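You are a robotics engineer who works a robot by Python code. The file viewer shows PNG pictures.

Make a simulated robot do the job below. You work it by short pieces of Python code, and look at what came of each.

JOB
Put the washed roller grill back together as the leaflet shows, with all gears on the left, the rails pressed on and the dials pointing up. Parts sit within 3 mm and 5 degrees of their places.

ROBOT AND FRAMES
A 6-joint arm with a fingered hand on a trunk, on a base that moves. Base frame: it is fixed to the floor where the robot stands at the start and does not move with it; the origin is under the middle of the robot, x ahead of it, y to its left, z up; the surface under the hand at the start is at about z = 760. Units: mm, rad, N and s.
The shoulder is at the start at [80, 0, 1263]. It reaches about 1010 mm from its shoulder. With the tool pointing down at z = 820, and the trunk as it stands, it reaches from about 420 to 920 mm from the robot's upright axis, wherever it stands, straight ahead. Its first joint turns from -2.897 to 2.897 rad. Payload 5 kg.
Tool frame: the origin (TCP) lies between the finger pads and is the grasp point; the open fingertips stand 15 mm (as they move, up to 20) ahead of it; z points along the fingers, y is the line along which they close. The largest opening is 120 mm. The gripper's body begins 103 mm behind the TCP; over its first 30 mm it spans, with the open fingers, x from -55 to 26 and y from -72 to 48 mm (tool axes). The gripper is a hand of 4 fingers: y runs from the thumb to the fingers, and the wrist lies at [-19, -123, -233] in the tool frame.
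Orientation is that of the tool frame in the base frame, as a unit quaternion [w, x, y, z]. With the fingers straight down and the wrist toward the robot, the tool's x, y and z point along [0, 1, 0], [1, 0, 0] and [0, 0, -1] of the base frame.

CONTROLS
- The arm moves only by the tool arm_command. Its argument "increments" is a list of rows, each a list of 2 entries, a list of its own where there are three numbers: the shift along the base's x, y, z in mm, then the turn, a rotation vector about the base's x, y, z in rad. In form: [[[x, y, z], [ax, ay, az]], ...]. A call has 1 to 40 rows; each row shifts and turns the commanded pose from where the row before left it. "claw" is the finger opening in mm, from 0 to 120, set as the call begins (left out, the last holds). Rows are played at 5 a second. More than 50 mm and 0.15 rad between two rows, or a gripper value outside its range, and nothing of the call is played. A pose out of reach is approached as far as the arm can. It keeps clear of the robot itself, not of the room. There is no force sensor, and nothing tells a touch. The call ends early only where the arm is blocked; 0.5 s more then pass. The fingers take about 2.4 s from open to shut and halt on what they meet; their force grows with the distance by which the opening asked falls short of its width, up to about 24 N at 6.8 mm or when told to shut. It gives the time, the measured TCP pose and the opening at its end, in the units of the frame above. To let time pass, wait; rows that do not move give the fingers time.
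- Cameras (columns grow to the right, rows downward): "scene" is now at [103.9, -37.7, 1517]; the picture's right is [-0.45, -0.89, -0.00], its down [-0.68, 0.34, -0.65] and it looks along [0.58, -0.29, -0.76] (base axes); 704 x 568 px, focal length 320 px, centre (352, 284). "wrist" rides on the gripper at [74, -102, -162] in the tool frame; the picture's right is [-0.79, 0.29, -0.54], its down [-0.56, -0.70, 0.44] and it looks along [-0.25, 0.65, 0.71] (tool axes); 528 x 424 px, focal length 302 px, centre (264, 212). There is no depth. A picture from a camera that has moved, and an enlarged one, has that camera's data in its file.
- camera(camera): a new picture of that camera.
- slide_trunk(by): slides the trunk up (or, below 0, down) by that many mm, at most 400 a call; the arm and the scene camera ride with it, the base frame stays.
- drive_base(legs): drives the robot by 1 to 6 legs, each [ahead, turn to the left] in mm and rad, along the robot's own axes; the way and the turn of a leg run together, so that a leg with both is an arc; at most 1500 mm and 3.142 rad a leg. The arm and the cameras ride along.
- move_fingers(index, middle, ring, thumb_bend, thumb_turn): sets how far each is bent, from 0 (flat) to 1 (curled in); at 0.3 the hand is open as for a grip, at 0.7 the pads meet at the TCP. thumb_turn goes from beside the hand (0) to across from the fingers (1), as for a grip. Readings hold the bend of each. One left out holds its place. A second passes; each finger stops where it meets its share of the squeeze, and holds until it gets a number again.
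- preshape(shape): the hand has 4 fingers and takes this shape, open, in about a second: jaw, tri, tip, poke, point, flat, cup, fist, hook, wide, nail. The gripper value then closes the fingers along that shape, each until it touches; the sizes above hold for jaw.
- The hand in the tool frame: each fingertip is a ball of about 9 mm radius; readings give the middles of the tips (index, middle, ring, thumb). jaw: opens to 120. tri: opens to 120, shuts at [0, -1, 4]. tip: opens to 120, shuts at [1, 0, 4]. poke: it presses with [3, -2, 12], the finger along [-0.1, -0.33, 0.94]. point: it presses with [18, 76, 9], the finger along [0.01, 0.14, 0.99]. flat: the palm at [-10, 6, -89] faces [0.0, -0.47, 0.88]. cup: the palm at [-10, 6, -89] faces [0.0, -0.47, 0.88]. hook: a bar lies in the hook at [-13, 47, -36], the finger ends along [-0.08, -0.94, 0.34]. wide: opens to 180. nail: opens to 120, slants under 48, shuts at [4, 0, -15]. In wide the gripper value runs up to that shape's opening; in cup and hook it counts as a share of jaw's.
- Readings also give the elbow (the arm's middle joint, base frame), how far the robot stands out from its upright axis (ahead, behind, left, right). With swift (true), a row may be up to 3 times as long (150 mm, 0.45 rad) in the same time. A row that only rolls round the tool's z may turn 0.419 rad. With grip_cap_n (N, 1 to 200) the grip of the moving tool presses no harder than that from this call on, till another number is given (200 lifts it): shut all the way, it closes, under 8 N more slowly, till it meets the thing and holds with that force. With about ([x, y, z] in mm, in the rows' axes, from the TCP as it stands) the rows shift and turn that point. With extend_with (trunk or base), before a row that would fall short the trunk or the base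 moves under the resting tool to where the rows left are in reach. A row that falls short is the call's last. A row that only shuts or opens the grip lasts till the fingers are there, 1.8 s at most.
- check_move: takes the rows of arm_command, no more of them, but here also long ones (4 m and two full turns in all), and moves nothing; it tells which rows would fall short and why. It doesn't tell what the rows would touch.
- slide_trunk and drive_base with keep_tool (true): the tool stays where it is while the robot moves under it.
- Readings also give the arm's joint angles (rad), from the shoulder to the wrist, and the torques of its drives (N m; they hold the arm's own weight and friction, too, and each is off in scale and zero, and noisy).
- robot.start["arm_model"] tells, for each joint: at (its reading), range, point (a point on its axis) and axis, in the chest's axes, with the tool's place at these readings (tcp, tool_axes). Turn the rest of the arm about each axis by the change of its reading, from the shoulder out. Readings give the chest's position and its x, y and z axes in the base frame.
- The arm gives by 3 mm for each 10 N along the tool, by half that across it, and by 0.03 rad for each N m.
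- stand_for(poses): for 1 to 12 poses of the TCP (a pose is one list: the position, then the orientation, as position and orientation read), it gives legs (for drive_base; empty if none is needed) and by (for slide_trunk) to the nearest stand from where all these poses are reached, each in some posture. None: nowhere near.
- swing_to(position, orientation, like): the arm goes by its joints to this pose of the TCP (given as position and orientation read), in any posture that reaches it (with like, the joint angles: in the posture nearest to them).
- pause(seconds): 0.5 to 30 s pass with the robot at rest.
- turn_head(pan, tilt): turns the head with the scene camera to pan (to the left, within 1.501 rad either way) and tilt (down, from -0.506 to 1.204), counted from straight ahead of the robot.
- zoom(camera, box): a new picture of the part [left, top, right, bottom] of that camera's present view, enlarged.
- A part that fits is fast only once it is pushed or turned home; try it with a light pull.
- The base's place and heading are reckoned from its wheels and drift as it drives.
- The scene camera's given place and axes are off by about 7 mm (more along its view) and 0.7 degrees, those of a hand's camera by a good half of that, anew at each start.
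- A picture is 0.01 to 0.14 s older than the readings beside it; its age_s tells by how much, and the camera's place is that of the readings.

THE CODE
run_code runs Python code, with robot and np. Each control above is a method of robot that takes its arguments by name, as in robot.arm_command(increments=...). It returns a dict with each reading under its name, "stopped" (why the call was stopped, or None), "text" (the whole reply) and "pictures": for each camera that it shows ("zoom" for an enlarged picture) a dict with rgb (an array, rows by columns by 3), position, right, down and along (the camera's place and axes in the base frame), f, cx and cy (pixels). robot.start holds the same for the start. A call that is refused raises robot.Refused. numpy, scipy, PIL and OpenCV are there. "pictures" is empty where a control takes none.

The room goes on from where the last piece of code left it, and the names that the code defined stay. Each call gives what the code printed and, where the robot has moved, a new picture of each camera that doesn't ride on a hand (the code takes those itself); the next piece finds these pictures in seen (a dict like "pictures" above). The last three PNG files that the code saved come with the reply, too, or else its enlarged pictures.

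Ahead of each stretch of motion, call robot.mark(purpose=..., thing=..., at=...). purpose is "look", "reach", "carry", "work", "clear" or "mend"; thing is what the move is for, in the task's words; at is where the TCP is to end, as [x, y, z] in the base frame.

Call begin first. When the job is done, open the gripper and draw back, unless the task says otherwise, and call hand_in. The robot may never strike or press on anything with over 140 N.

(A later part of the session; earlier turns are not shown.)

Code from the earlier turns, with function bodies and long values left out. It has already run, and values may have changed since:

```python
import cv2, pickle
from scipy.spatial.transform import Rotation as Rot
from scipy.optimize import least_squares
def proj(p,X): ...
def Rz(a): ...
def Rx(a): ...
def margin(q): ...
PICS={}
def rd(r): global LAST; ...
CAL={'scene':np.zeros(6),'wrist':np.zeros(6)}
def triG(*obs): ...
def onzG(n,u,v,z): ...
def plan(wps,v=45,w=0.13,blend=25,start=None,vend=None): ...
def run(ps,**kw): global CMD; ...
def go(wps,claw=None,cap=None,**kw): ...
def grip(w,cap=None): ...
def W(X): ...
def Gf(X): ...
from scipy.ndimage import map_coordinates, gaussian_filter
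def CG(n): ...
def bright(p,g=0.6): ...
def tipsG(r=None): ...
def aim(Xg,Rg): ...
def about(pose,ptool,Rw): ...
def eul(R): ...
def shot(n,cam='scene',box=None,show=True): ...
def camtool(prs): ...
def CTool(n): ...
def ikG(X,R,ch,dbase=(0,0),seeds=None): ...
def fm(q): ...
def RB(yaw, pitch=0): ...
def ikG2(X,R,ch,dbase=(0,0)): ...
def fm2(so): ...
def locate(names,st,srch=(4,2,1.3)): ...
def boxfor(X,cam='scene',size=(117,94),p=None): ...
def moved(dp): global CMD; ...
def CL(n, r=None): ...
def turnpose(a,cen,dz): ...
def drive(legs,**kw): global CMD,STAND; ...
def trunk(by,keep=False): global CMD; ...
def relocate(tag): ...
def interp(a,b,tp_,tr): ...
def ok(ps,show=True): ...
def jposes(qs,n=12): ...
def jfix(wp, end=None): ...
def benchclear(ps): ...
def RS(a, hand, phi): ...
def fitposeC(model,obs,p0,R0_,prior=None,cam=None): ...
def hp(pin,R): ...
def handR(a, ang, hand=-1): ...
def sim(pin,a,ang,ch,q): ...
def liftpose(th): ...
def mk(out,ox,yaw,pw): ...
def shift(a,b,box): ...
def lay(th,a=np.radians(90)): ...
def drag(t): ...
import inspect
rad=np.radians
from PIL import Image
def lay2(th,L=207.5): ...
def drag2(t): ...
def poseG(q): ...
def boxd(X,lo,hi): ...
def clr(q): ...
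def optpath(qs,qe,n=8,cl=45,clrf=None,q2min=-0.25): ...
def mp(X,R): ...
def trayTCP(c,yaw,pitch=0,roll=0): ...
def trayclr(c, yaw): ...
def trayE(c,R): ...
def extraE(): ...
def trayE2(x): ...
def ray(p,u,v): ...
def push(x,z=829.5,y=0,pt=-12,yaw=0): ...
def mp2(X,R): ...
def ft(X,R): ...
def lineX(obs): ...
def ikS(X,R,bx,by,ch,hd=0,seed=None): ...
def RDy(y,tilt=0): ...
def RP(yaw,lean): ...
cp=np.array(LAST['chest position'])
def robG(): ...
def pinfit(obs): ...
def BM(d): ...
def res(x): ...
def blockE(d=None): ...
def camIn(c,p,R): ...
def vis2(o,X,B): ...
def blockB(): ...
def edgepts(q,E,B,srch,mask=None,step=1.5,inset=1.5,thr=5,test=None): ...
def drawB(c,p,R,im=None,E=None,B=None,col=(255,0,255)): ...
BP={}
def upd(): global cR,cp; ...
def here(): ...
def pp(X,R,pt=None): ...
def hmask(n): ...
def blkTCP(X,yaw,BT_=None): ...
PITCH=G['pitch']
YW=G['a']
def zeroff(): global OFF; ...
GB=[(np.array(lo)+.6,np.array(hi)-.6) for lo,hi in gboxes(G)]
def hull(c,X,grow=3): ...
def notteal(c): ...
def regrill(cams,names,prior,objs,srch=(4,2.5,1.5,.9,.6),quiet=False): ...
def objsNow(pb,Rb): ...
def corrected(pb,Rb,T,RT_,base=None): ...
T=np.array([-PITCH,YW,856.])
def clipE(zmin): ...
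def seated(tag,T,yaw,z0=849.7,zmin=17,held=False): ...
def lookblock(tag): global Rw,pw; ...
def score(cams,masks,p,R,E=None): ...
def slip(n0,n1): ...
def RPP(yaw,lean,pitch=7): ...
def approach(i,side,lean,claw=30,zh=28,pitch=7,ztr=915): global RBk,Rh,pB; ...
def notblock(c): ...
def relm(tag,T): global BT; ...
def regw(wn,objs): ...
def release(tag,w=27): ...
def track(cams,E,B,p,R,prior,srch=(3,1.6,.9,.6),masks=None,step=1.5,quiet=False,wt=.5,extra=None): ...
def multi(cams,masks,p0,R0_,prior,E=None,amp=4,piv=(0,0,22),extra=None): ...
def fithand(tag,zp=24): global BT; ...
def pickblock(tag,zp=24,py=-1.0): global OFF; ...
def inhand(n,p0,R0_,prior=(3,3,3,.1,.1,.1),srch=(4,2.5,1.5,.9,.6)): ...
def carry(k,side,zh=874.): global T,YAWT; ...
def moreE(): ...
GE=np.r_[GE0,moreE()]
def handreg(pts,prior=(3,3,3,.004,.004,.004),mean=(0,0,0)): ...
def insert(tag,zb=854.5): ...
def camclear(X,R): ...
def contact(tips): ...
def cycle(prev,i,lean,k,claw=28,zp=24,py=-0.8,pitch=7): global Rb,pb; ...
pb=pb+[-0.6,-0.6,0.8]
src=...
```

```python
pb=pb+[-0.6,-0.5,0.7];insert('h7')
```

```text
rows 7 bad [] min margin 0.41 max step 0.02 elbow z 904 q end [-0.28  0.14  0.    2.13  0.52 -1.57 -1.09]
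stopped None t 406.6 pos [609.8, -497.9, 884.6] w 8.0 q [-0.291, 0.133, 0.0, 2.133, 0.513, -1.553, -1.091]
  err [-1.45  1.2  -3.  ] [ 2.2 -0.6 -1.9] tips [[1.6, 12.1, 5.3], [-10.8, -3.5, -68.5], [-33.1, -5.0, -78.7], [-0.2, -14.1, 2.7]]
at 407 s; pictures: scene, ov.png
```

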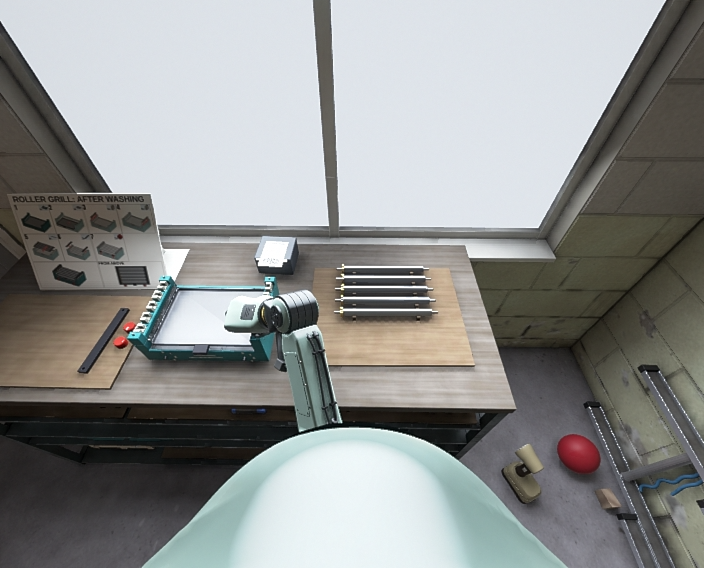

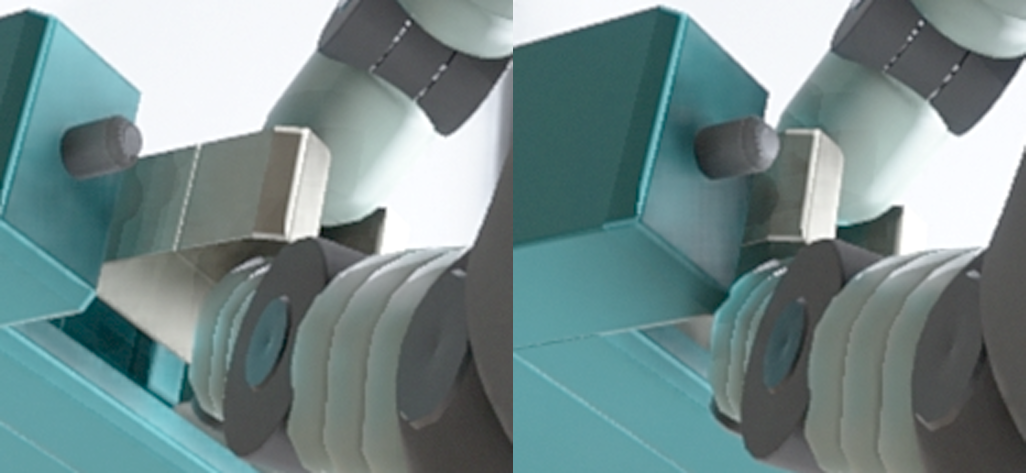

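```python
good=release('h7');print(good)
shot('r77L','scene',box=boxfor([135,-345,790],size=(84,68)));shot('r77R','scene',box=boxfor([140,-630,790],size=(84,68)));
```

```text
stopped None t 408.3 pos [611.1, -496.4, 884.7] w 26.8 q [-0.29, 0.133, 0.0, 2.131, 0.515, -1.553, -1.093]
  err [-0.15  2.7  -2.9 ] [ 4.6  0.8 -1.4] tips [[0.7, 23.6, 5.2], [-10.9, -5.3, -57.4], [-33.3, -8.5, -64.5], [-0.4, -24.1, 4.5]]
  track [ -71.4 -150.7  849.5] [  -0.1   -0.7 -180. ] n [38] med [0.09] sd [0.7 0.5 0.5 0.8 0.5 0.8]
  seat score 22 reg 85
True
at 408 s; pictures: scene, ov.png, r77L.png, r77R.png
```

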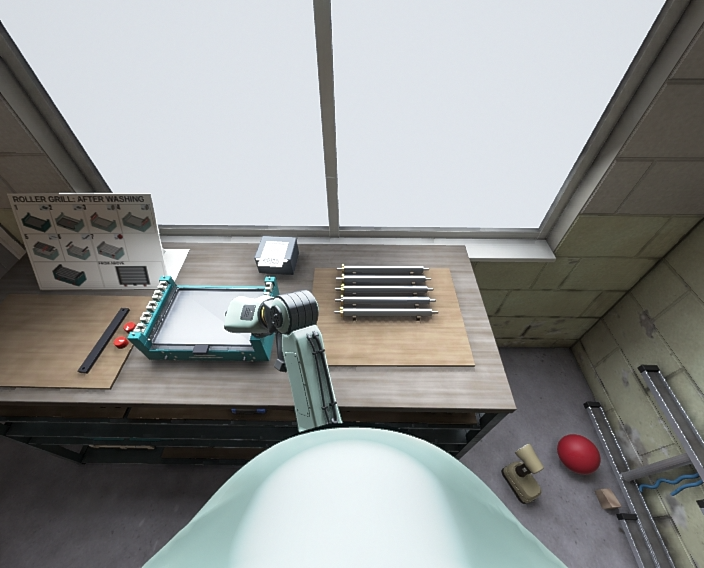

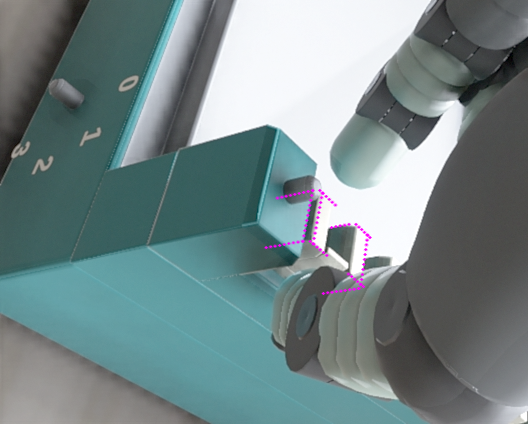

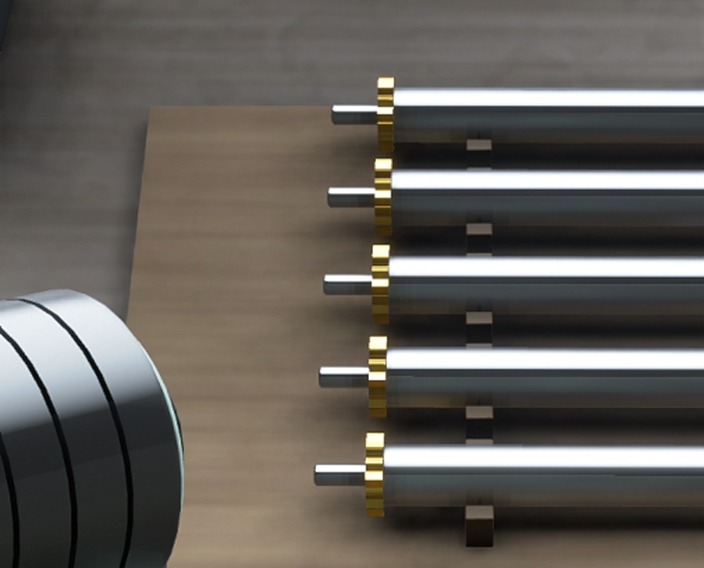

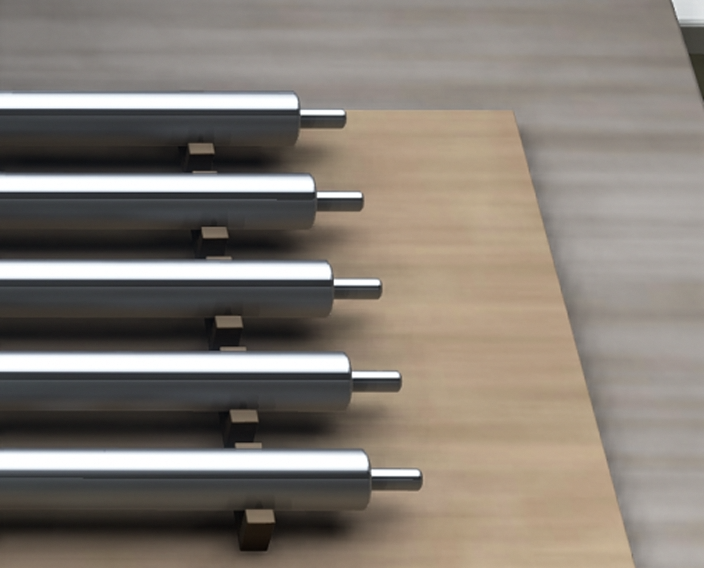

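```python
EL=[(314,475),(318,377),(323,285),(327,198),(331,115)];ER=[(422,479),(401,381),(382,289),(363,201),(346,119)]
ROL=[]
for a,b in zip(EL,ER):
    A=onzG('r77L',*a,790);B_=onzG('r77R',*b,790);d=A-B_;ROL.append(((A+B_)/2,np.degrees(np.arctan2(-d[0],d[1]))));print(np.round(A,1),np.round(B_,1),round(np.linalg.norm(d),1),round(ROL[-1][1],2))
upd();bx,by,_=robG()
for i in range(5):
    print(i,(lambda q:'--' if q is None else '%.2f'%margin(q))(ikS(ROL[i][0]+[0,0,5],RDy(0,12),bx,by,cp[2])),[(lambda q:'--' if q is None else ('%.2f'%margin(q),np.round(q,1).tolist()))(ikS([(2-i)*PITCH,0,z],RDy(0,42),bx,by,cp[2])) for z in(872,920)])
```

```text
[  46.7 -335.2  790. ] [  50.3 -642.2  790. ] 307.0 0.67
[  90.5 -334.5  790. ] [  94.  -641.6  790. ] 307.1 0.66
[ 134.1 -334.2  790. ] [ 137.6 -641.2  790. ] 307.0 0.65
[ 177.7 -333.7  790. ] [ 181.7 -640.6  790. ] 306.9 0.74
[ 221.7 -333.2  790. ] [ 225.1 -640.2  790. ] 307.0 0.63
0 0.76 [('1.11', [-0.8, 0.4, 0.0, 1.4, -1.1, -0.9, 1.1]), ('1.04', [-0.8, 0.4, 0.0, 1.5, -1.1, -1.0, 1.0])]
1 0.89 [('1.05', [-0.9, 0.3, 0.0, 1.5, -1.2, -1.0, 1.1]), ('0.95', [-0.9, 0.3, 0.0, 1.6, -1.1, -1.0, 1.0])]
2 0.97 [('0.99', [-0.9, 0.2, 0.0, 1.6, -1.2, -1.0, 1.1]), ('0.88', [-0.9, 0.3, 0.0, 1.7, -1.1, -1.1, 1.0])]
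3 1.03 [('0.92', [-1.0, 0.2, 0.0, 1.7, -1.2, -1.1, 1.1]), ('0.81', [-1.0, 0.2, 0.0, 1.8, -1.1, -1.1, 1.0])]
4 1.11 [('0.86', [-1.1, 0.1, 0.0, 1.7, -1.2, -1.1, 1.2]), ('0.75', [-1.1, 0.2, 0.0, 1.8, -1.2, -1.2, 1.0])]
at 408 s; pictures: none, as the robot has not moved
```

```python
PTR=np.array([0.2,0.6,4.2])
def rollerpose(i):
    c,yw=ROL[i];return c+[-0.7,1.8+0.0,1.8],RDy(yw,13)
zeroff();OFF=(np.zeros(3),np.eye(3));Xg,Rg=here();X1,R1=rollerpose(0)
mid=interp((Xg,Rg),(X1,R1),0.3,0.35);mid=(np.r_[mid[0][:2],915],mid[1])
robot.mark(purpose='reach',thing='roller',at=W(X1).tolist())
ps=plan([aim(Xg+[0,0,38],Rg),aim(*mid)],v=40,w=0.145,blend=14);assert ok(ps,False);r=run(ps)
r=robot.preshape(shape='tri');rd(r)
ps=plan([pp(X1+[-5,15,60],R1,PTR),pp(X1+[0,0,30],R1,PTR)],v=34,w=0.13,blend=14);assert ok(ps,False);r=run(ps,claw=27.)
print(np.round(tipsG(),1));shot('w78','wrist');shot('z78','scene',box=boxfor([0,-150,870],size=(84,68)));shot('z78b','scene',box=boxfor(X1+[0,0,15],size=(60,48)));
```

```text
rows 8 bad [] min margin 0.34 max step 0.07 elbow z 902 q end [-0.09  0.12  0.    2.22  0.43 -1.52 -0.76]
stopped None t 410.3 pos [610.5, -601.1, 911.9] w 26.8 q [-0.099, 0.106, 0.0, 2.227, 0.431, -1.51, -0.759]
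  err [-2.1   3.59 -3.1 ] [ 3.6  1.  -0.2] tips [[0.7, 23.6, 5.2], [-11.1, -4.3, -55.5], [-33.3, -8.5, -64.5], [0.3, -23.2, 4.1]]
stopped None t 411.2 pos [610.5, -601.1, 911.7] w 115.2 q [-0.099, 0.106, 0.0, 2.227, 0.431, -1.51, -0.761]
rows 12 bad [] min margin 0.35 max step 0.08 elbow z 900 q end [ 0.28  0.16  0.    1.89  0.23 -1.2  -0.27]
stopped None t 414.0 pos [611.7, -856.1, 822.7] w 27.4 q [0.279, 0.145, 0.0, 1.89, 0.234, -1.19, -0.274]
  err [-2.9   0.96 -3.06] [-0.5 -2.9  0.5] tips [[10.3, 22.0, 5.4], [-10.9, 22.1, 3.6], [-33.0, -7.8, -64.4], [0.4, -24.7, 2.9]]
[[  65.7 -476.6  822.5]
 [  65.7 -497.8  824.2]
 [  21.4 -520.5  883.6]
 [  19.8 -487.1  814.3]]
at 414 s; pictures: scene, w78.png, z78.png, z78b.png
```

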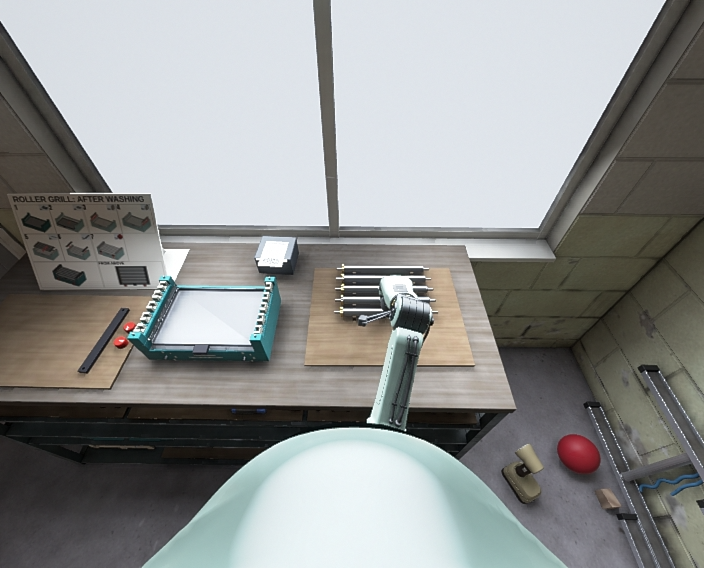

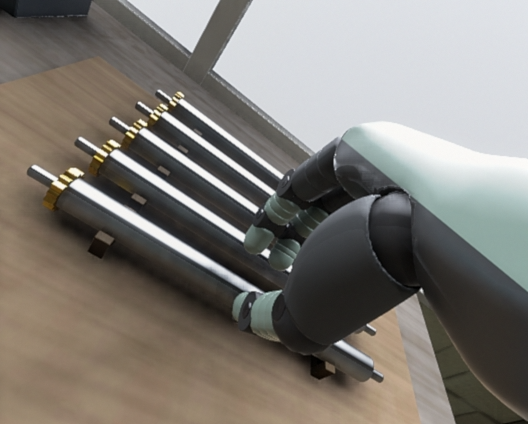

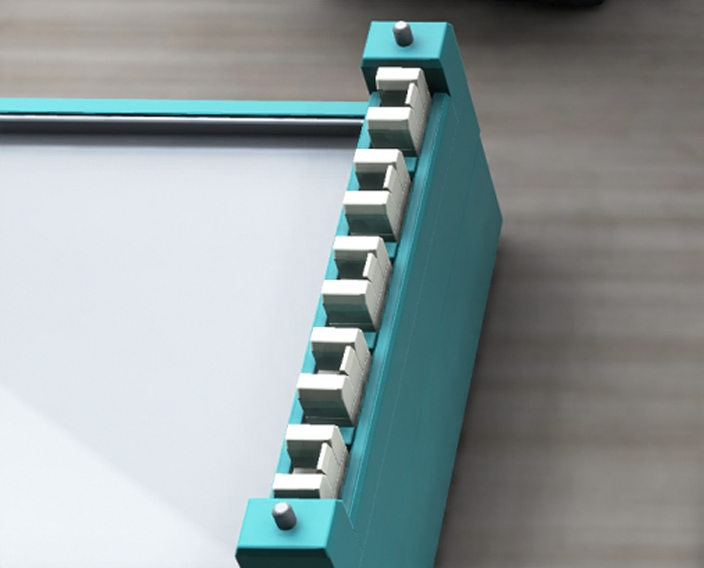

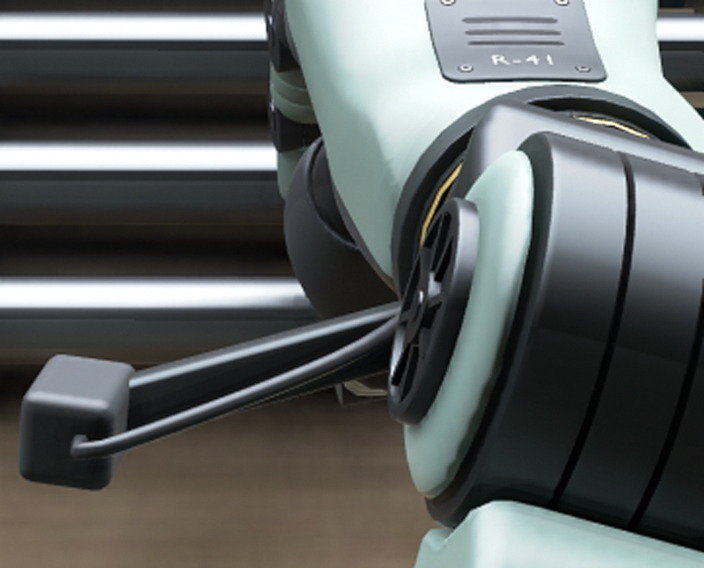

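```python
RL=153.5
def rollpts(o):
    X=[];Tn=[]
    def sil(y0,y1,r,step):
        d=np.array([o[0],o[2]]);D=np.linalg.norm(d);a=np.arctan2(d[1],d[0]);b=np.arccos(r/D)
        for s in(1,-1):
            for y in np.arange(y0,y1+.01,step): X.append([r*np.cos(a+s*b),y,r*np.sin(a+s*b)]);Tn.append([0,1.,0])
        return a
    a=sil(138.5,151.5,3.7,1.6);sil(-151.5,-138.5,3.7,1.6);sil(70,124,10.7,6);sil(-131,-77,10.7,6)
    for y,r in((RL-.3,3.55),(-RL+.3,3.55),(-134.7,10.3)):
        facing=(o[1]-y)*np.sign(y)>0
        for t in (np.linspace(-.8,.8,9) if r<5 else np.r_[-1.1,-.9,-.7,-.55,.55,.7,.9,1.1]):
            an=a+t+(np.pi if facing else 0)
            if not facing: an=a+t+np.pi*0
            X.append([r*np.cos(an),y,r*np.sin(an)]);Tn.append([-np.sin(an),0,np.cos(an)])
    return np.array(X),np.array(Tn)
def rollpts2(o):
    X,Tn=rollpts(o);return X,Tn
def fitroller(obs,p0,R0_,prior,show=True,extra=None):
    # obs: (camera, end sign, u, v) end-face centres
    def pose(x): return p0+x[:3],Rz(x[3])@Rx(x[4])@R0_
    def res(x):
        p,R=pose(x);o=[]
        for c,s,u,v in obs:
            X=p+R@[0,s*RL,0];o.append((proj(c,X)-[u+.5,v+.5])*((X-c['position'])@c['along'])/c['f']/.35)
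        if extra is not None:o.append(extra(p,R))
        return np.concatenate(o+[x/prior])
    r=least_squares(res,np.zeros(5));p,R=pose(r.x);print('  roller',np.round(p,1),'ends',np.round(p+R@[0,RL,0],1),np.round(p+R@[0,-RL,0],1),'res',np.round(r.fun[:2*len(obs)]*.35,1));return p,R
def drawR(c,p,R,im=None,col=(255,0,255)):
    im=c['rgb'].copy() if im is None else im;q=camIn(c,p,R);X,_=rollpts(q['position']);an=np.linspace(0,2*np.pi,24,endpoint=False)
    X=np.r_[X[:36],X[36:-26],[[3.3*np.cos(a),s*RL,3.3*np.sin(a)] for s in(1,-1) for a in an[::2]]]
    for u in proj(q,X):
        if abs(u).max()<3000: cv2.circle(im,tuple(((u-.5)*16).astype(int)),16,col,-1,cv2.LINE_AA,4)
    return im
def wbox(X,size=(90,72)):
    c=CL('_w');u,v=proj(c,X);u=np.clip(u,size[0]/2,528-size[0]/2);v=np.clip(v,size[1]/2,424-size[1]/2);return [u-size[0]/2,v-size[1]/2,u+size[0]/2,v+size[1]/2]
def endshots(tag,p,R,scene=True):
    shot('_w','wrist',show=False);out=[]
    for s,nm in((1,'L'),(-1,'R')):
        X=p+R@[0,s*(RL-8),0];shot(tag+'w'+nm,'wrist',box=wbox(X,(110,88) if s>0 else (88,70)),show=False)
        if scene: shot(tag+'s'+nm,'scene',box=boxfor(X,size=(40,32)),show=False)
p0=ROL[0][0]+[-1.7,.9,.3];R0r=Rz(rad(ROL[0][1]));endshots('q0',p0,R0r,False)
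Image.fromarray(np.hstack([drawR(CL(n),p0,R0r,bright(PICS[n])) for n in('q0wL','q0wR')])).save('ov.png')
```

```text
at 414 s; pictures: ov.png
```

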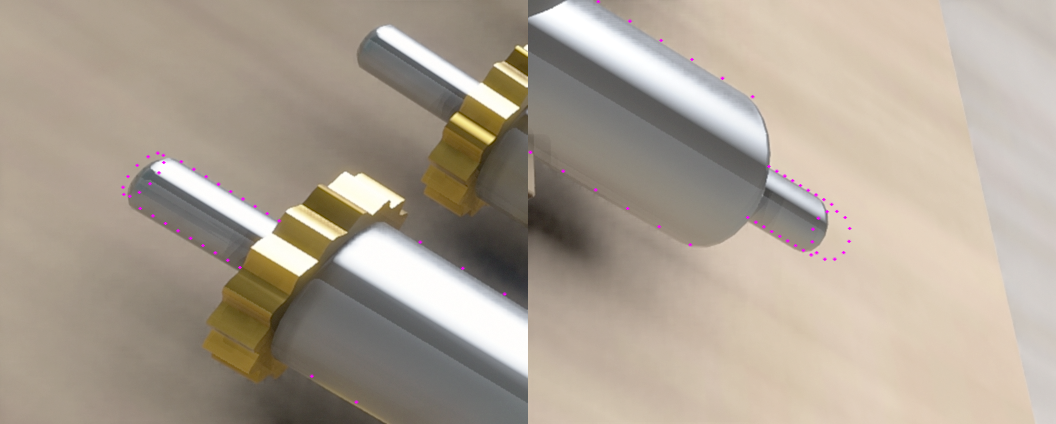

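```python
E3L=[(177,278),(160,245),(143,214),(127,185),(111,157)];E3R=[(500,284),(474,250),(450,219),(427,190),(404,161)]
for i in range(5):
    A,e1=triG(('r77L',EL[i][0]+1,EL[i][1]),('z63e',*E3L[i]));B_,e2=triG(('r77R',ER[i][0]-2,ER[i][1]),('z63e',*E3R[i]));print(np.round(A,1),e1,np.round(B_,1),e2,round(np.linalg.norm(A-B_),1))
# blocks seen in the same old picture, as a check of that picture's placing
c=CG('z63e');im=cv2.resize(c['rgb'],None,fx=2,fy=2,interpolation=cv2.INTER_CUBIC);c2=dict(c);c2['f']*=2;c2['cx']*=2;c2['cy']*=2
for i in range(10): im=drawB(c2,*BP[i],im=im)
for i in range(5): im=drawR(c2,ROL[i][0],Rz(rad(ROL[i][1])),im=im,col=(255,0,0))
Image.fromarray(im[240:860,80:1340]).save('ov.png')
print(CAL)
```

```text
[  49.  -335.3  786.9] [0. 0.] [  52.6 -642.6  786.6] [0.1 0.1] 307.3
[  92.1 -334.7  788.3] [0.2 0.2] [  96.7 -641.7  787.3] [0.5 0.5] 307.0
[ 136.1 -334.4  788.1] [0.3 0.3] [ 140.2 -641.2  787.7] [0.5 0.5] 306.9
[ 179.5 -333.9  788.2] [0.1 0.1] [ 183.3 -640.4  788. ] [0. 0.] 306.6
[ 224.1 -333.4  787.5] [0. 0.] [ 228.1 -640.2  787.4] [0.5 0.5] 306.9
{'scene': array([-0.41,  2.18, -9.79, -0.01, -0.01, -0.01]), 'wrist': array([ 0.53, -0.15,  1.77, -0.  ,  0.  ,  0.01])}
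at 414 s; pictures: ov.png
```

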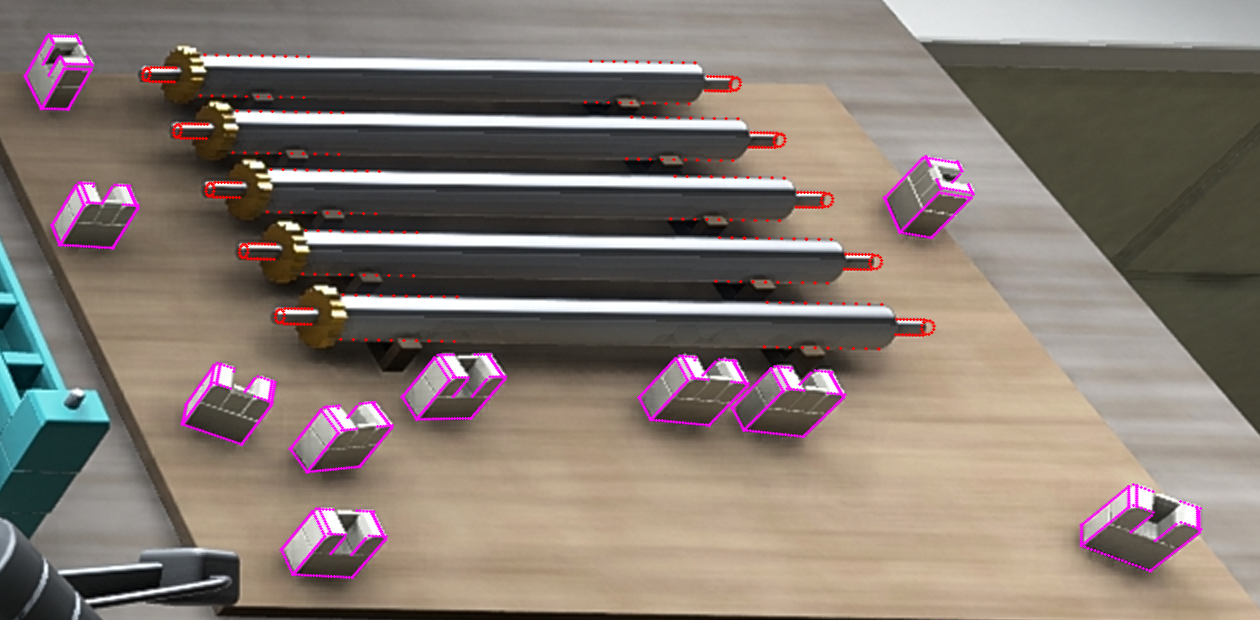

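```python
ROL=[];RL=153.3
for a,b in zip(EL,ER):
    A=onzG('r77L',a[0]+1,a[1],787.3);B_=onzG('r77R',b[0]-2,b[1],787.3);d=A-B_;ROL.append(((A+B_)/2,np.degrees(np.arctan2(-d[0],d[1]))));print(np.round(ROL[-1][0],1),round(np.linalg.norm(d),1))
p,R=fitroller([(CL('q0wL'),1,148,178),(CL('q0wR'),-1,282,222)],ROL[0][0]+[-1.7,.9,.3],Rz(rad(ROL[0][1])),np.array([2,2,2,.004,.004]))
Image.fromarray(np.hstack([drawR(CL(n),p,R,bright(PICS[n])) for n in('q0wL','q0wR')])).save('ov.png');print(p-ROL[0][0])
```

```text
[  50.4 -488.9  787.3] 307.0
[  94.4 -488.2  787.3] 307.1
[ 138.1 -487.9  787.3] 307.0
[ 182.1 -487.2  787.3] 306.8
[ 225.9 -486.8  787.3] 306.9
  roller [  48.8 -487.1  787.8] ends [  46.9 -333.8  787.8] [  50.7 -640.4  787.8] res [ 0.  0. -0.  0.]
[-1.61  1.75  0.51]
at 414 s; pictures: ov.png
```

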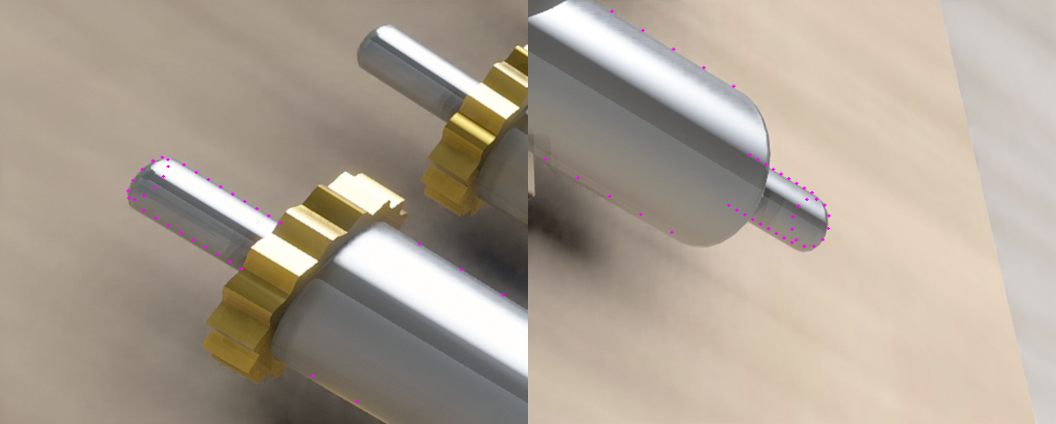

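```python
def rollerpose(i):
    c,yw=ROL[i];return c+[0.2,2.2,2.4],RDy(yw,12)
OFF=(np.zeros(3),np.eye(3));X1,R1=rollerpose(0)
r=go([pp(X1+[0,0,17],R1,PTR),pp(X1,R1,PTR)],v=9,blend=4);print(np.round(tipsG()-p,1))
r=grip(0,cap=16);print(np.round(tipsG()-p,1))
robot.mark(purpose='carry',thing='roller (back slots)',at=W(np.array([72,0,872.])).tolist())
r=go([pp(X1+[0,0,14],R1,PTR)],v=8);print(np.round(tipsG()-p,1))
Xg,Rg=here();p1=p+[0,0,14];endshots('q1',p1,R,False)
Image.fromarray(np.hstack([drawR(CL(n),p1,R,bright(PICS[n])) for n in('q1wL','q1wR')])).save('ov.png');shot('w79','wrist');
```

```text
rows 6 bad [] min margin 0.69 max step 0.02 elbow z 904 q end [ 0.27  0.15  0.    1.81  0.23 -1.13 -0.28]
stopped None t 415.6 pos [616.3, -854.2, 791.0] w 27.4 q [0.269, 0.136, 0.0, 1.812, 0.229, -1.115, -0.283]
  err [-1.12  3.58 -2.68] [-2.  -4.3 -0.7] tips [[10.3, 22.0, 5.4], [-10.9, 22.1, 3.6], [-33.0, -7.8, -64.4], [0.4, -24.7, 2.9]]
[[ 20.6  13.8   2.6]
 [ 20.6  -7.4   4.4]
 [-22.8 -30.   64.5]
 [-25.4   3.4  -4.9]]
stopped None t 416.9 pos [617.0, -852.9, 789.4] w 18.6 q [0.269, 0.136, 0.0, 1.81, 0.23, -1.117, -0.284]
  err [-0.42  4.88 -4.28] [ 0.3 -4.5  4. ] tips [[11.5, 15.9, 5.1], [-11.4, 17.6, 3.9], [-32.4, -7.8, -72.7], [0.3, -18.2, 3.1]]
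[[ 14.8  16.5  -0. ]
 [ 16.5  -6.4   1.5]
 [-24.2 -28.2  70.9]
 [-18.8   4.7  -5.3]]
rows 4 bad [] min margin 0.73 max step 0.02 elbow z 905 q end [ 0.27  0.16  0.    1.84  0.23 -1.17 -0.27]
stopped None t 418.2 pos [616.7, -856.3, 805.4] w 18.6 q [0.271, 0.147, 0.0, 1.841, 0.227, -1.159, -0.276]
  err [-0.72  1.48 -2.28] [-0.5 -2.9  1. ] tips [[11.5, 15.9, 5.1], [-11.4, 17.6, 3.9], [-33.2, -6.4, -78.3], [0.3, -18.2, 3.1]]
[[ 15.7  13.1  16. ]
 [ 17.4  -9.8  17.5]
 [-23.2 -32.1  92.8]
 [-18.    1.5  10.7]]
at 418 s; pictures: scene, ov.png, w79.png
```

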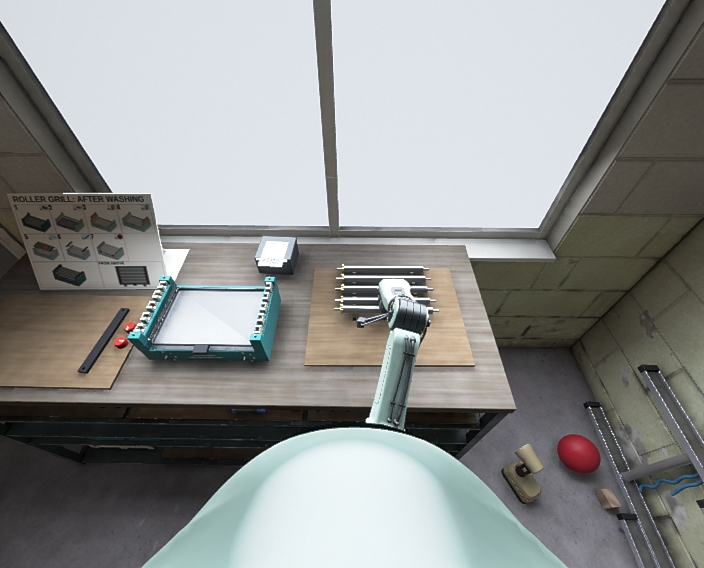

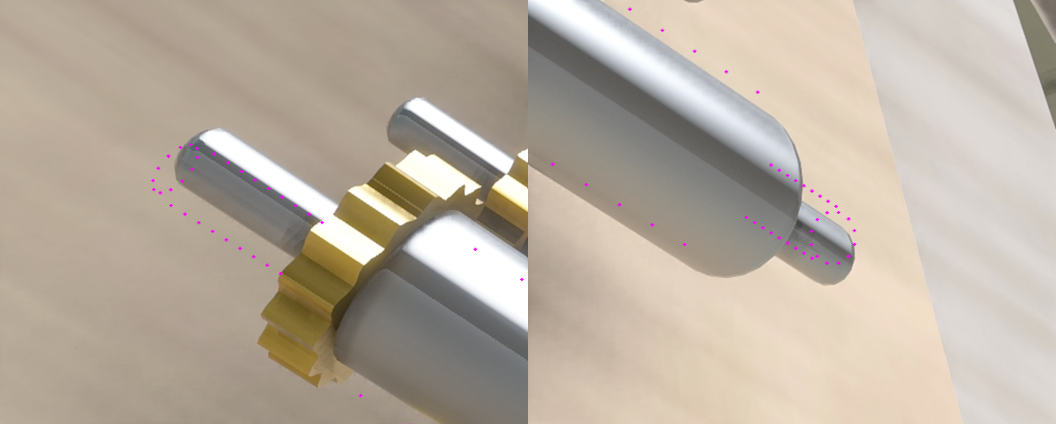

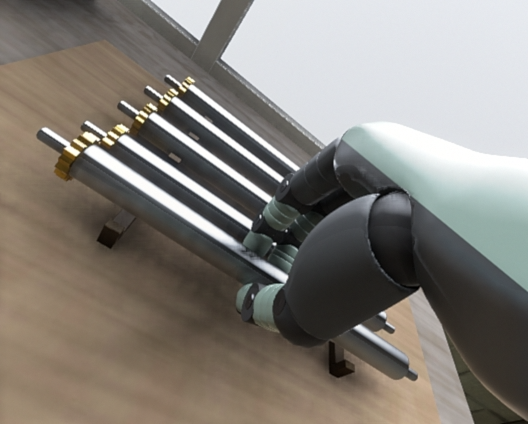

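```python
def outline(q,s):
    o=q['position'];X=[];Tn=[];Wt=[];d=np.array([o[0],o[2]]);D=np.linalg.norm(d);a=np.arctan2(d[1],d[0])
    def sil(ys,r,w):
        b=np.arccos(r/D)
        for k in(1,-1):
            for y in ys: X.append([r*np.cos(a+k*b),y,r*np.sin(a+k*b)]);Tn.append([0,1.,0]);Wt.append(w)
    def arc(y,r,ts,w):
        facing=(o[1]-y)*np.sign(y)>0
        for t in ts:
            an=a+t+(np.pi if facing else 0);X.append([r*np.cos(an),y,r*np.sin(an)]);Tn.append([-np.sin(an),0,np.cos(an)]);Wt.append(w)
    hid=abs(o[1]-s*135)/D*(14.5 if s>0 else 10.7)*.8 if (o[1]-s*135)*s<0 else 0
    sil(s*np.arange(min(148,137+hid),152,1.2),3.8,1);arc(s*(RL-.35),3.6,np.linspace(-1,1,11),1.6)
    if s<0: sil(-np.arange(112,132,2.5),10.75,.7);arc(-134.6,10.3,[-1.1,-.9,-.7,.7,.9,1.1],1)
    else: sil(np.arange(102,120,2.5),10.75,.5)
    return np.array(X),np.array(Tn),np.array(Wt)
def findend(c,p,R,s,rng=6.):
    q=camIn(c,p,R);X,Tn,Wt=outline(q,s);u=proj(q,X);t=proj(q,X+Tn*.3)-u;t/=np.linalg.norm(t,axis=1)[:,None];n=np.c_[-t[:,1],t[:,0]]
    img=np.sqrt(gaussian_filter(c['rgb'].astype(np.float32),(1.2,1.2,0)))*16;gy,gx=np.gradient(img,axis=(0,1));H,Wd=img.shape[:2]
    e=np.array([0,s*RL,0.]);k=int(rng*q['f']/((e-q['position'])@q['along']));sh=np.arange(-k,k+1);DX,DY=np.meshgrid(sh,sh);S=np.zeros(DX.shape)
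    for ui,ni,w in zip(u,n,Wt):
        xx=np.clip(np.round(ui[0]-.5+DX).astype(int),0,Wd-1);yy=np.clip(np.round(ui[1]-.5+DY).astype(int),0,H-1)
        g=np.linalg.norm(gx[yy,xx]*ni[0]+gy[yy,xx]*ni[1],axis=-1);S+=w*np.minimum(g,9)
    S=gaussian_filter(S,.7);j=np.unravel_index(S.argmax(),S.shape);d=np.array([DX[j],DY[j]]);return proj(q,e)-.5+d,S.max()/Wt.sum()/9
def drawR(c,p,R,im=None,col=(255,0,255)):
    im=c['rgb'].copy() if im is None else im;q=camIn(c,p,R)
    for s in(1,-1):
        for u in proj(q,outline(q,s)[0]):
            if abs(u).max()<3000: cv2.circle(im,tuple(((u-.5)*16).astype(int)),18,col,-1,cv2.LINE_AA,4)
    return im
def montage(cams,p,R,extra=None):
    ims=[]
    for c in cams:
        im=drawR(c,p,R,bright(c));im=extra(c,im) if extra else im;ims.append(cv2.resize(im,(600,484),interpolation=cv2.INTER_AREA))
    return np.vstack([np.hstack(ims[:2]),np.hstack(ims[2:])]) if len(ims)>2 else np.hstack(ims)
def pinchc(tips,sd=.6):
    def f(p,R):
        t=(tips-p)@R;a=(t[0]+t[1])/2;b=t[3];m=(a*18.3+b*16.5)/34.8;d=(a-b)[[0,2]];d/=np.linalg.norm(d)
        return np.array([(m[[0,2]]@d)/sd,np.cross(d,m[[0,2]])/1.6])
    return f
endshots('q1',p1,R);cams=[CL('q1wL'),CL('q1wR'),CG('q1sL'),CG('q1sR')]
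for c in cams[2:]:c['position']=c['position']+[-1.6,1.2,.4]
obs=[]
for c,s in zip(cams,(1,-1,1,-1)):
    uv,sc=findend(c,p1,R,s);print(uv,round(sc,2));obs.append((c,s,*uv))
p2,R2=fitroller(obs,p1,R,np.array([3,3,3,.03,.03]),extra=pinchc(tipsG()));print(np.round((tipsG()-p2)@R2,1))
Image.fromarray(montage(cams,p2,R2)).save('ov.png')
```

```text
[194.11 153.33] 0.83
[303.29 254.18] 0.82
[313.9  272.01] 0.93
[402.28 297.37] 0.85
  roller [  48.4 -487.2  801.5] ends [  48.7 -333.9  802.4] [  48.2 -640.5  800.6] res [-0.6  0.6 -0.3  0.7  0.3 -0.9 -0.1 -0.9]
[[ 16.   13.2   2.2]
 [ 17.7  -9.7   3.8]
 [-22.7 -31.6  79.2]
 [-17.6   1.5  -3. ]]
at 418 s; pictures: ov.png
```

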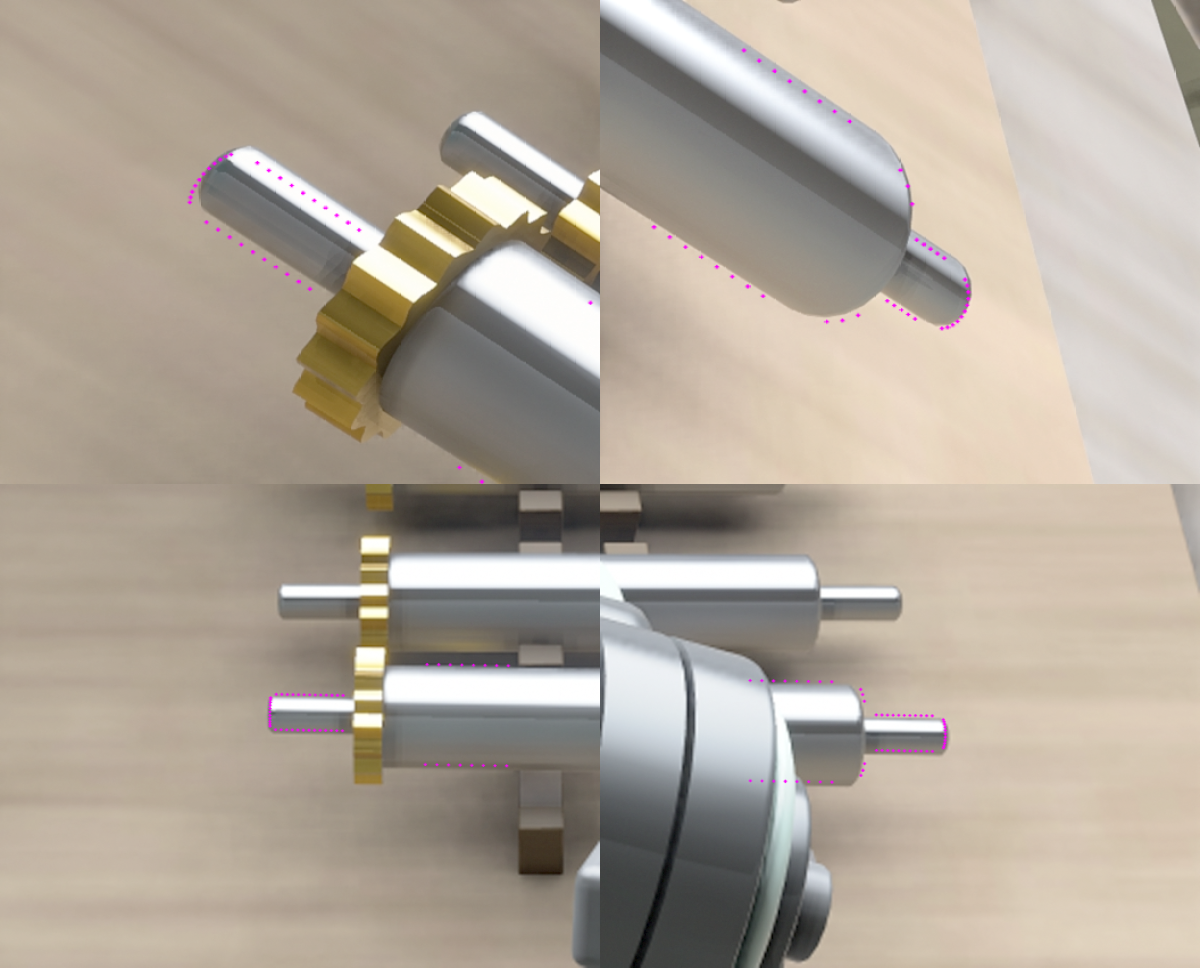

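```python
Xg,Rg=here();RTl=(Rg.T@(p2-Xg),Rg.T@R2)
def alignR(a,b):
    v=np.cross(a,b);s=np.linalg.norm(v);return np.eye(3) if s<1e-9 else Rot.from_rotvec(v/s*np.arctan2(s,a@b)).as_matrix()
def rollTCP(X,pitch):
    R=RDy(0,pitch);R=alignR(R@RTl[1][:,1],np.array([0,1.,0]))@R;return np.array(X,float)-R@RTl[0],R
def carryR(k,zh=891.):
    global T,OFF
    upd();OFF=(np.zeros(3),np.eye(3));Xg,Rg=here();c=Xg+Rg@RTl[0];T=np.array([k*PITCH,0,zh]);Th=T+[-1.5,0.5,0]
    xm=c[0]+(T[0]-c[0])*.3
    wp=[aim(Xg+[0,0,max(5,830-c[2])],Rg),aim(*rollTCP([xm,-365,916],26)),aim(*rollTCP([Th[0],-25,916],42)),aim(*rollTCP(Th+[0,0,20],42)),aim(*rollTCP(Th,42))]
    ps=plan(wp,v=36,w=0.1,blend=14)
    X=np.array([Gf(p+R@RTl[0]) for p,R in ps]);ov=(X[:,1]>-335)&(X[:,1]<-2);print('lowest axis over wall',X[ov,2].min());assert X[ov,2].min()>902
    robot.mark(purpose='carry',thing='roller',at=aim(*rollTCP(T-[0,0,19],42))[0].tolist());assert ok(ps,False)
    r=run(ps);assert not r['stopped']
carryR(2);Xg,Rg=here();pa,Ra=Xg+Rg@RTl[0],Rg@RTl[1];print(pa,pa+Ra@[0,RL,0],pa-Ra@[0,RL,0])
shot('u0w','wrist');endshots('u0',pa,Ra)
Image.fromarray(montage([CL('u0wL'),CL('u0wR'),CG('u0sL'),CG('u0sR')],pa,Ra)).save('ov.png')
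```

```text
lowest axis over wall 912.889024809037
rows 19 bad [] min margin 0.45 max step 0.11 elbow z 900 q end [-0.81  0.36  0.    1.48 -1.1  -0.92  1.06]
stopped None t 422.3 pos [792.7, -399.8, 891.5] w 18.8 q [-0.817, 0.347, 0.0, 1.484, -1.107, -0.918, 1.072]
  err [-4.74  3.09 -2.63] [ 6.1 -4.1  5.4] tips [[11.1, 17.0, 4.5], [-11.4, 17.6, 3.9], [-33.0, -4.2, -77.7], [0.3, -18.2, 3.1]]
[ 64.83   1.87 888.37] [ 64.   155.17 889.46] [  65.65 -151.42  887.28]
at 422 s; pictures: scene, u0w.png, ov.png
```

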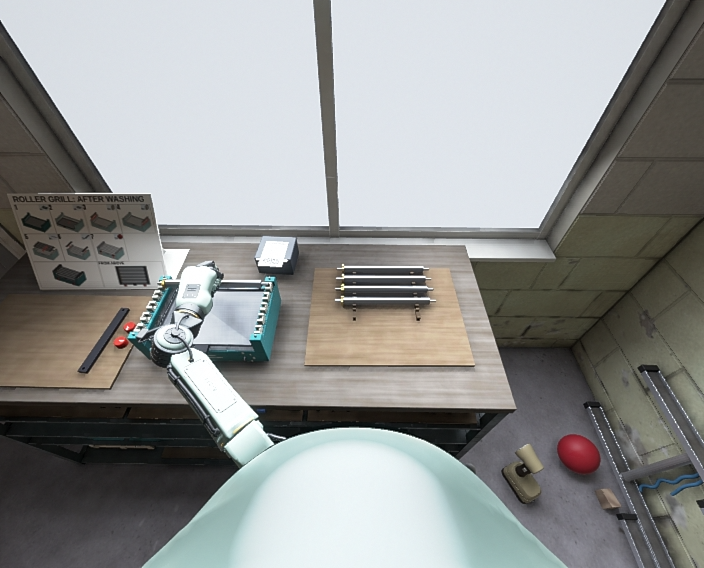

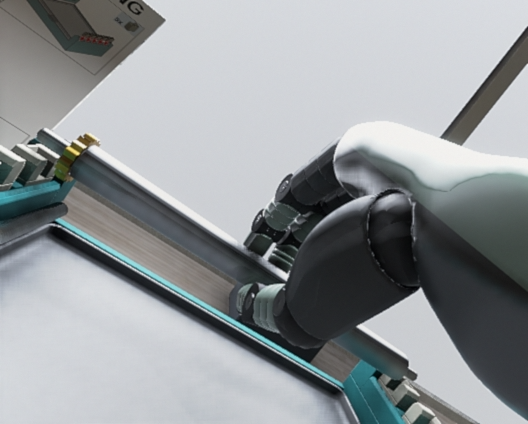

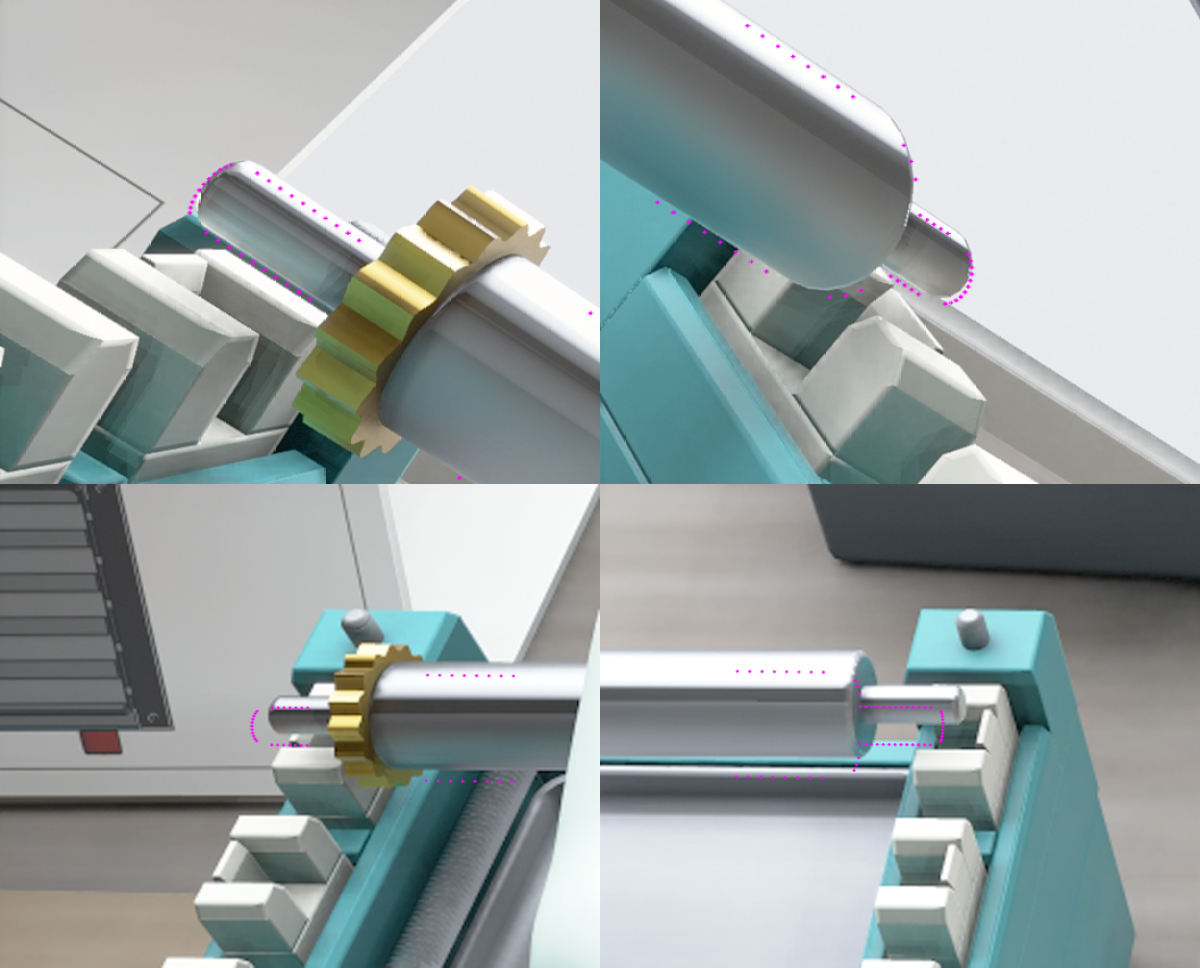

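```python
def withblocks():
    E=[GE];B=list(GB)
    for s in(1,-1):
        R=Rz(0 if s>0 else np.pi)
        for k in range(-2,3):
            p=np.array([k*PITCH,s*YW,849.7]);E.append(clipE(17)@R.T+p)
            for lo,hi in blockB():
                a,b=R@lo+p,R@hi+p;B.append((np.minimum(a,b),np.maximum(a,b)))
    return np.concatenate(E),B
GEB,GBB=withblocks();RPL=[]
RC=np.array([[x,y,z] for x in(-1,1) for y in(0,1) for z in(-1,1)],float)
def rollobjs(p,R): return [(RC*[12,271,12]+[0,-136,0])@R.T+p,(RC*[15.5,9,15.5]+[0,127,0])@R.T+p,(RC*[5,310,5]+[0,-155,0])@R.T+p]
def reg2(names,objs,prior,starts,srch=(3,1.8,1.1,.7)):
    ctr=np.array([0,0,860.]);E=GEB-ctr;B=[(lo-ctr,hi-ctr) for lo,hi in GBB];best=None;isw=PICS[names[0]]['cam']=='wrist'
    cams=[(CL if isw else CG)(n) for n in names]
    for c in cams:c['_c']={}
    for d0 in starts:
        d0=np.array(d0,float);ms=[]
        for c,n in zip(cams,names):
            m=np.zeros(c['rgb'].shape[:2],bool) if not isw else hmask(n)
            for X in objs:m=m|hull(c,X+d0)
            ms.append(m)
        p,R=track(cams,E,B,ctr+d0,np.eye(3),np.array(prior),srch=srch,masks=ms,step=2.5,quiet=True);s=0
        for c,m in zip(cams,ms):
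            M=edgepts(camIn(c,p,R),E,B,.8,m,2.5);e=((proj(c,M[:,:3]@R.T+p)-M[:,3:5])*M[:,5:7]).sum(1)*M[:,7];s+=np.exp(-(e/.3)**2).sum()
        print('   reg',np.round(p-ctr,1),np.round(eul(R),2),round(s))
        if best is None or s>best[0]:best=(s,p-R@ctr,R)
    return [camIn(c,best[1],best[2]) for c in cams],best[1:]
def relR(tag,take=True):
    global RTl
    Xg,Rg=here();pa,Ra=Xg+Rg@RTl[0],Rg@RTl[1]
    if take: shot(tag+'w','wrist',show=False);endshots(tag,pa,Ra)
    pe=pa+[3,-1.5,0.5];ob=rollobjs(pe,Ra)
    for q in RPL: ob+=rollobjs(q,np.eye(3))
    cs,ds=reg2([tag+'sL',tag+'sR'],ob,(1,1,1,.001,.001,.001),[(0.8,-.2,0)],srch=(1.5,1,.7))
    cw,dw=reg2([tag+'w',tag+'wL',tag+'wR'],ob,(3,3,3,.005,.005,.005),[(-3,1.5,-.5),(-3,1.5,-3),(-3,1.5,2)])
    p1,R1=(pa-dw[0])@dw[1],dw[1].T@Ra;cams=[cw[1],cw[2],cs[0],cs[1]];obs=[];tips=(tipsG()-dw[0])@dw[1]
    for c,s in zip(cams,(1,-1,1,-1)):
        uv,sc=findend(c,p1,R1,s,rng=4.5);print('  end',s,np.round(uv),round(sc,2))
        if sc>.5: obs.append((c,s,*uv))
    p2,R2=fitroller(obs,p1,R1,np.array([2,2,2,.02,.02]),extra=pinchc(tips,1.0))
    RTl=(Rg.T@(dw[1]@p2+dw[0]-Xg),Rg.T@dw[1]@R2)
    Image.fromarray(montage(cams,p2,R2,lambda c,im:drawB(c,np.zeros(3),np.eye(3),im,GEB,GBB,(255,200,0)))).save('ov.png');return p2,R2
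pr,Rr=relR('u0',False)
```

```text
reg [-0.4 -1.7  1.6] [ 0.03 -0.05 -0.05] 170
   reg [-9.4 -1.2  0.7] [0.09 0.28 0.03] 141
   reg [-6.1 -0.4 -1. ] [0.2  0.28 0.25] 137
   reg [-5.7  0.5  3.7] [0.18 1.22 0.1 ] 115
  end 1 [189. 173.] 0.75
  end -1 [302. 231.] 0.94
  end 1 [353. 236.] 0.69
  end -1 [419. 260.] 0.93
  roller [ 75.4   2.7 886.4] ends [ 76.4 156.  886.6] [  74.5 -150.6  886.1] res [ 0.9  1.5 -0.   2.2 -1.7 -0.1 -1.  -2.3]
at 422 s; pictures: ov.png
```

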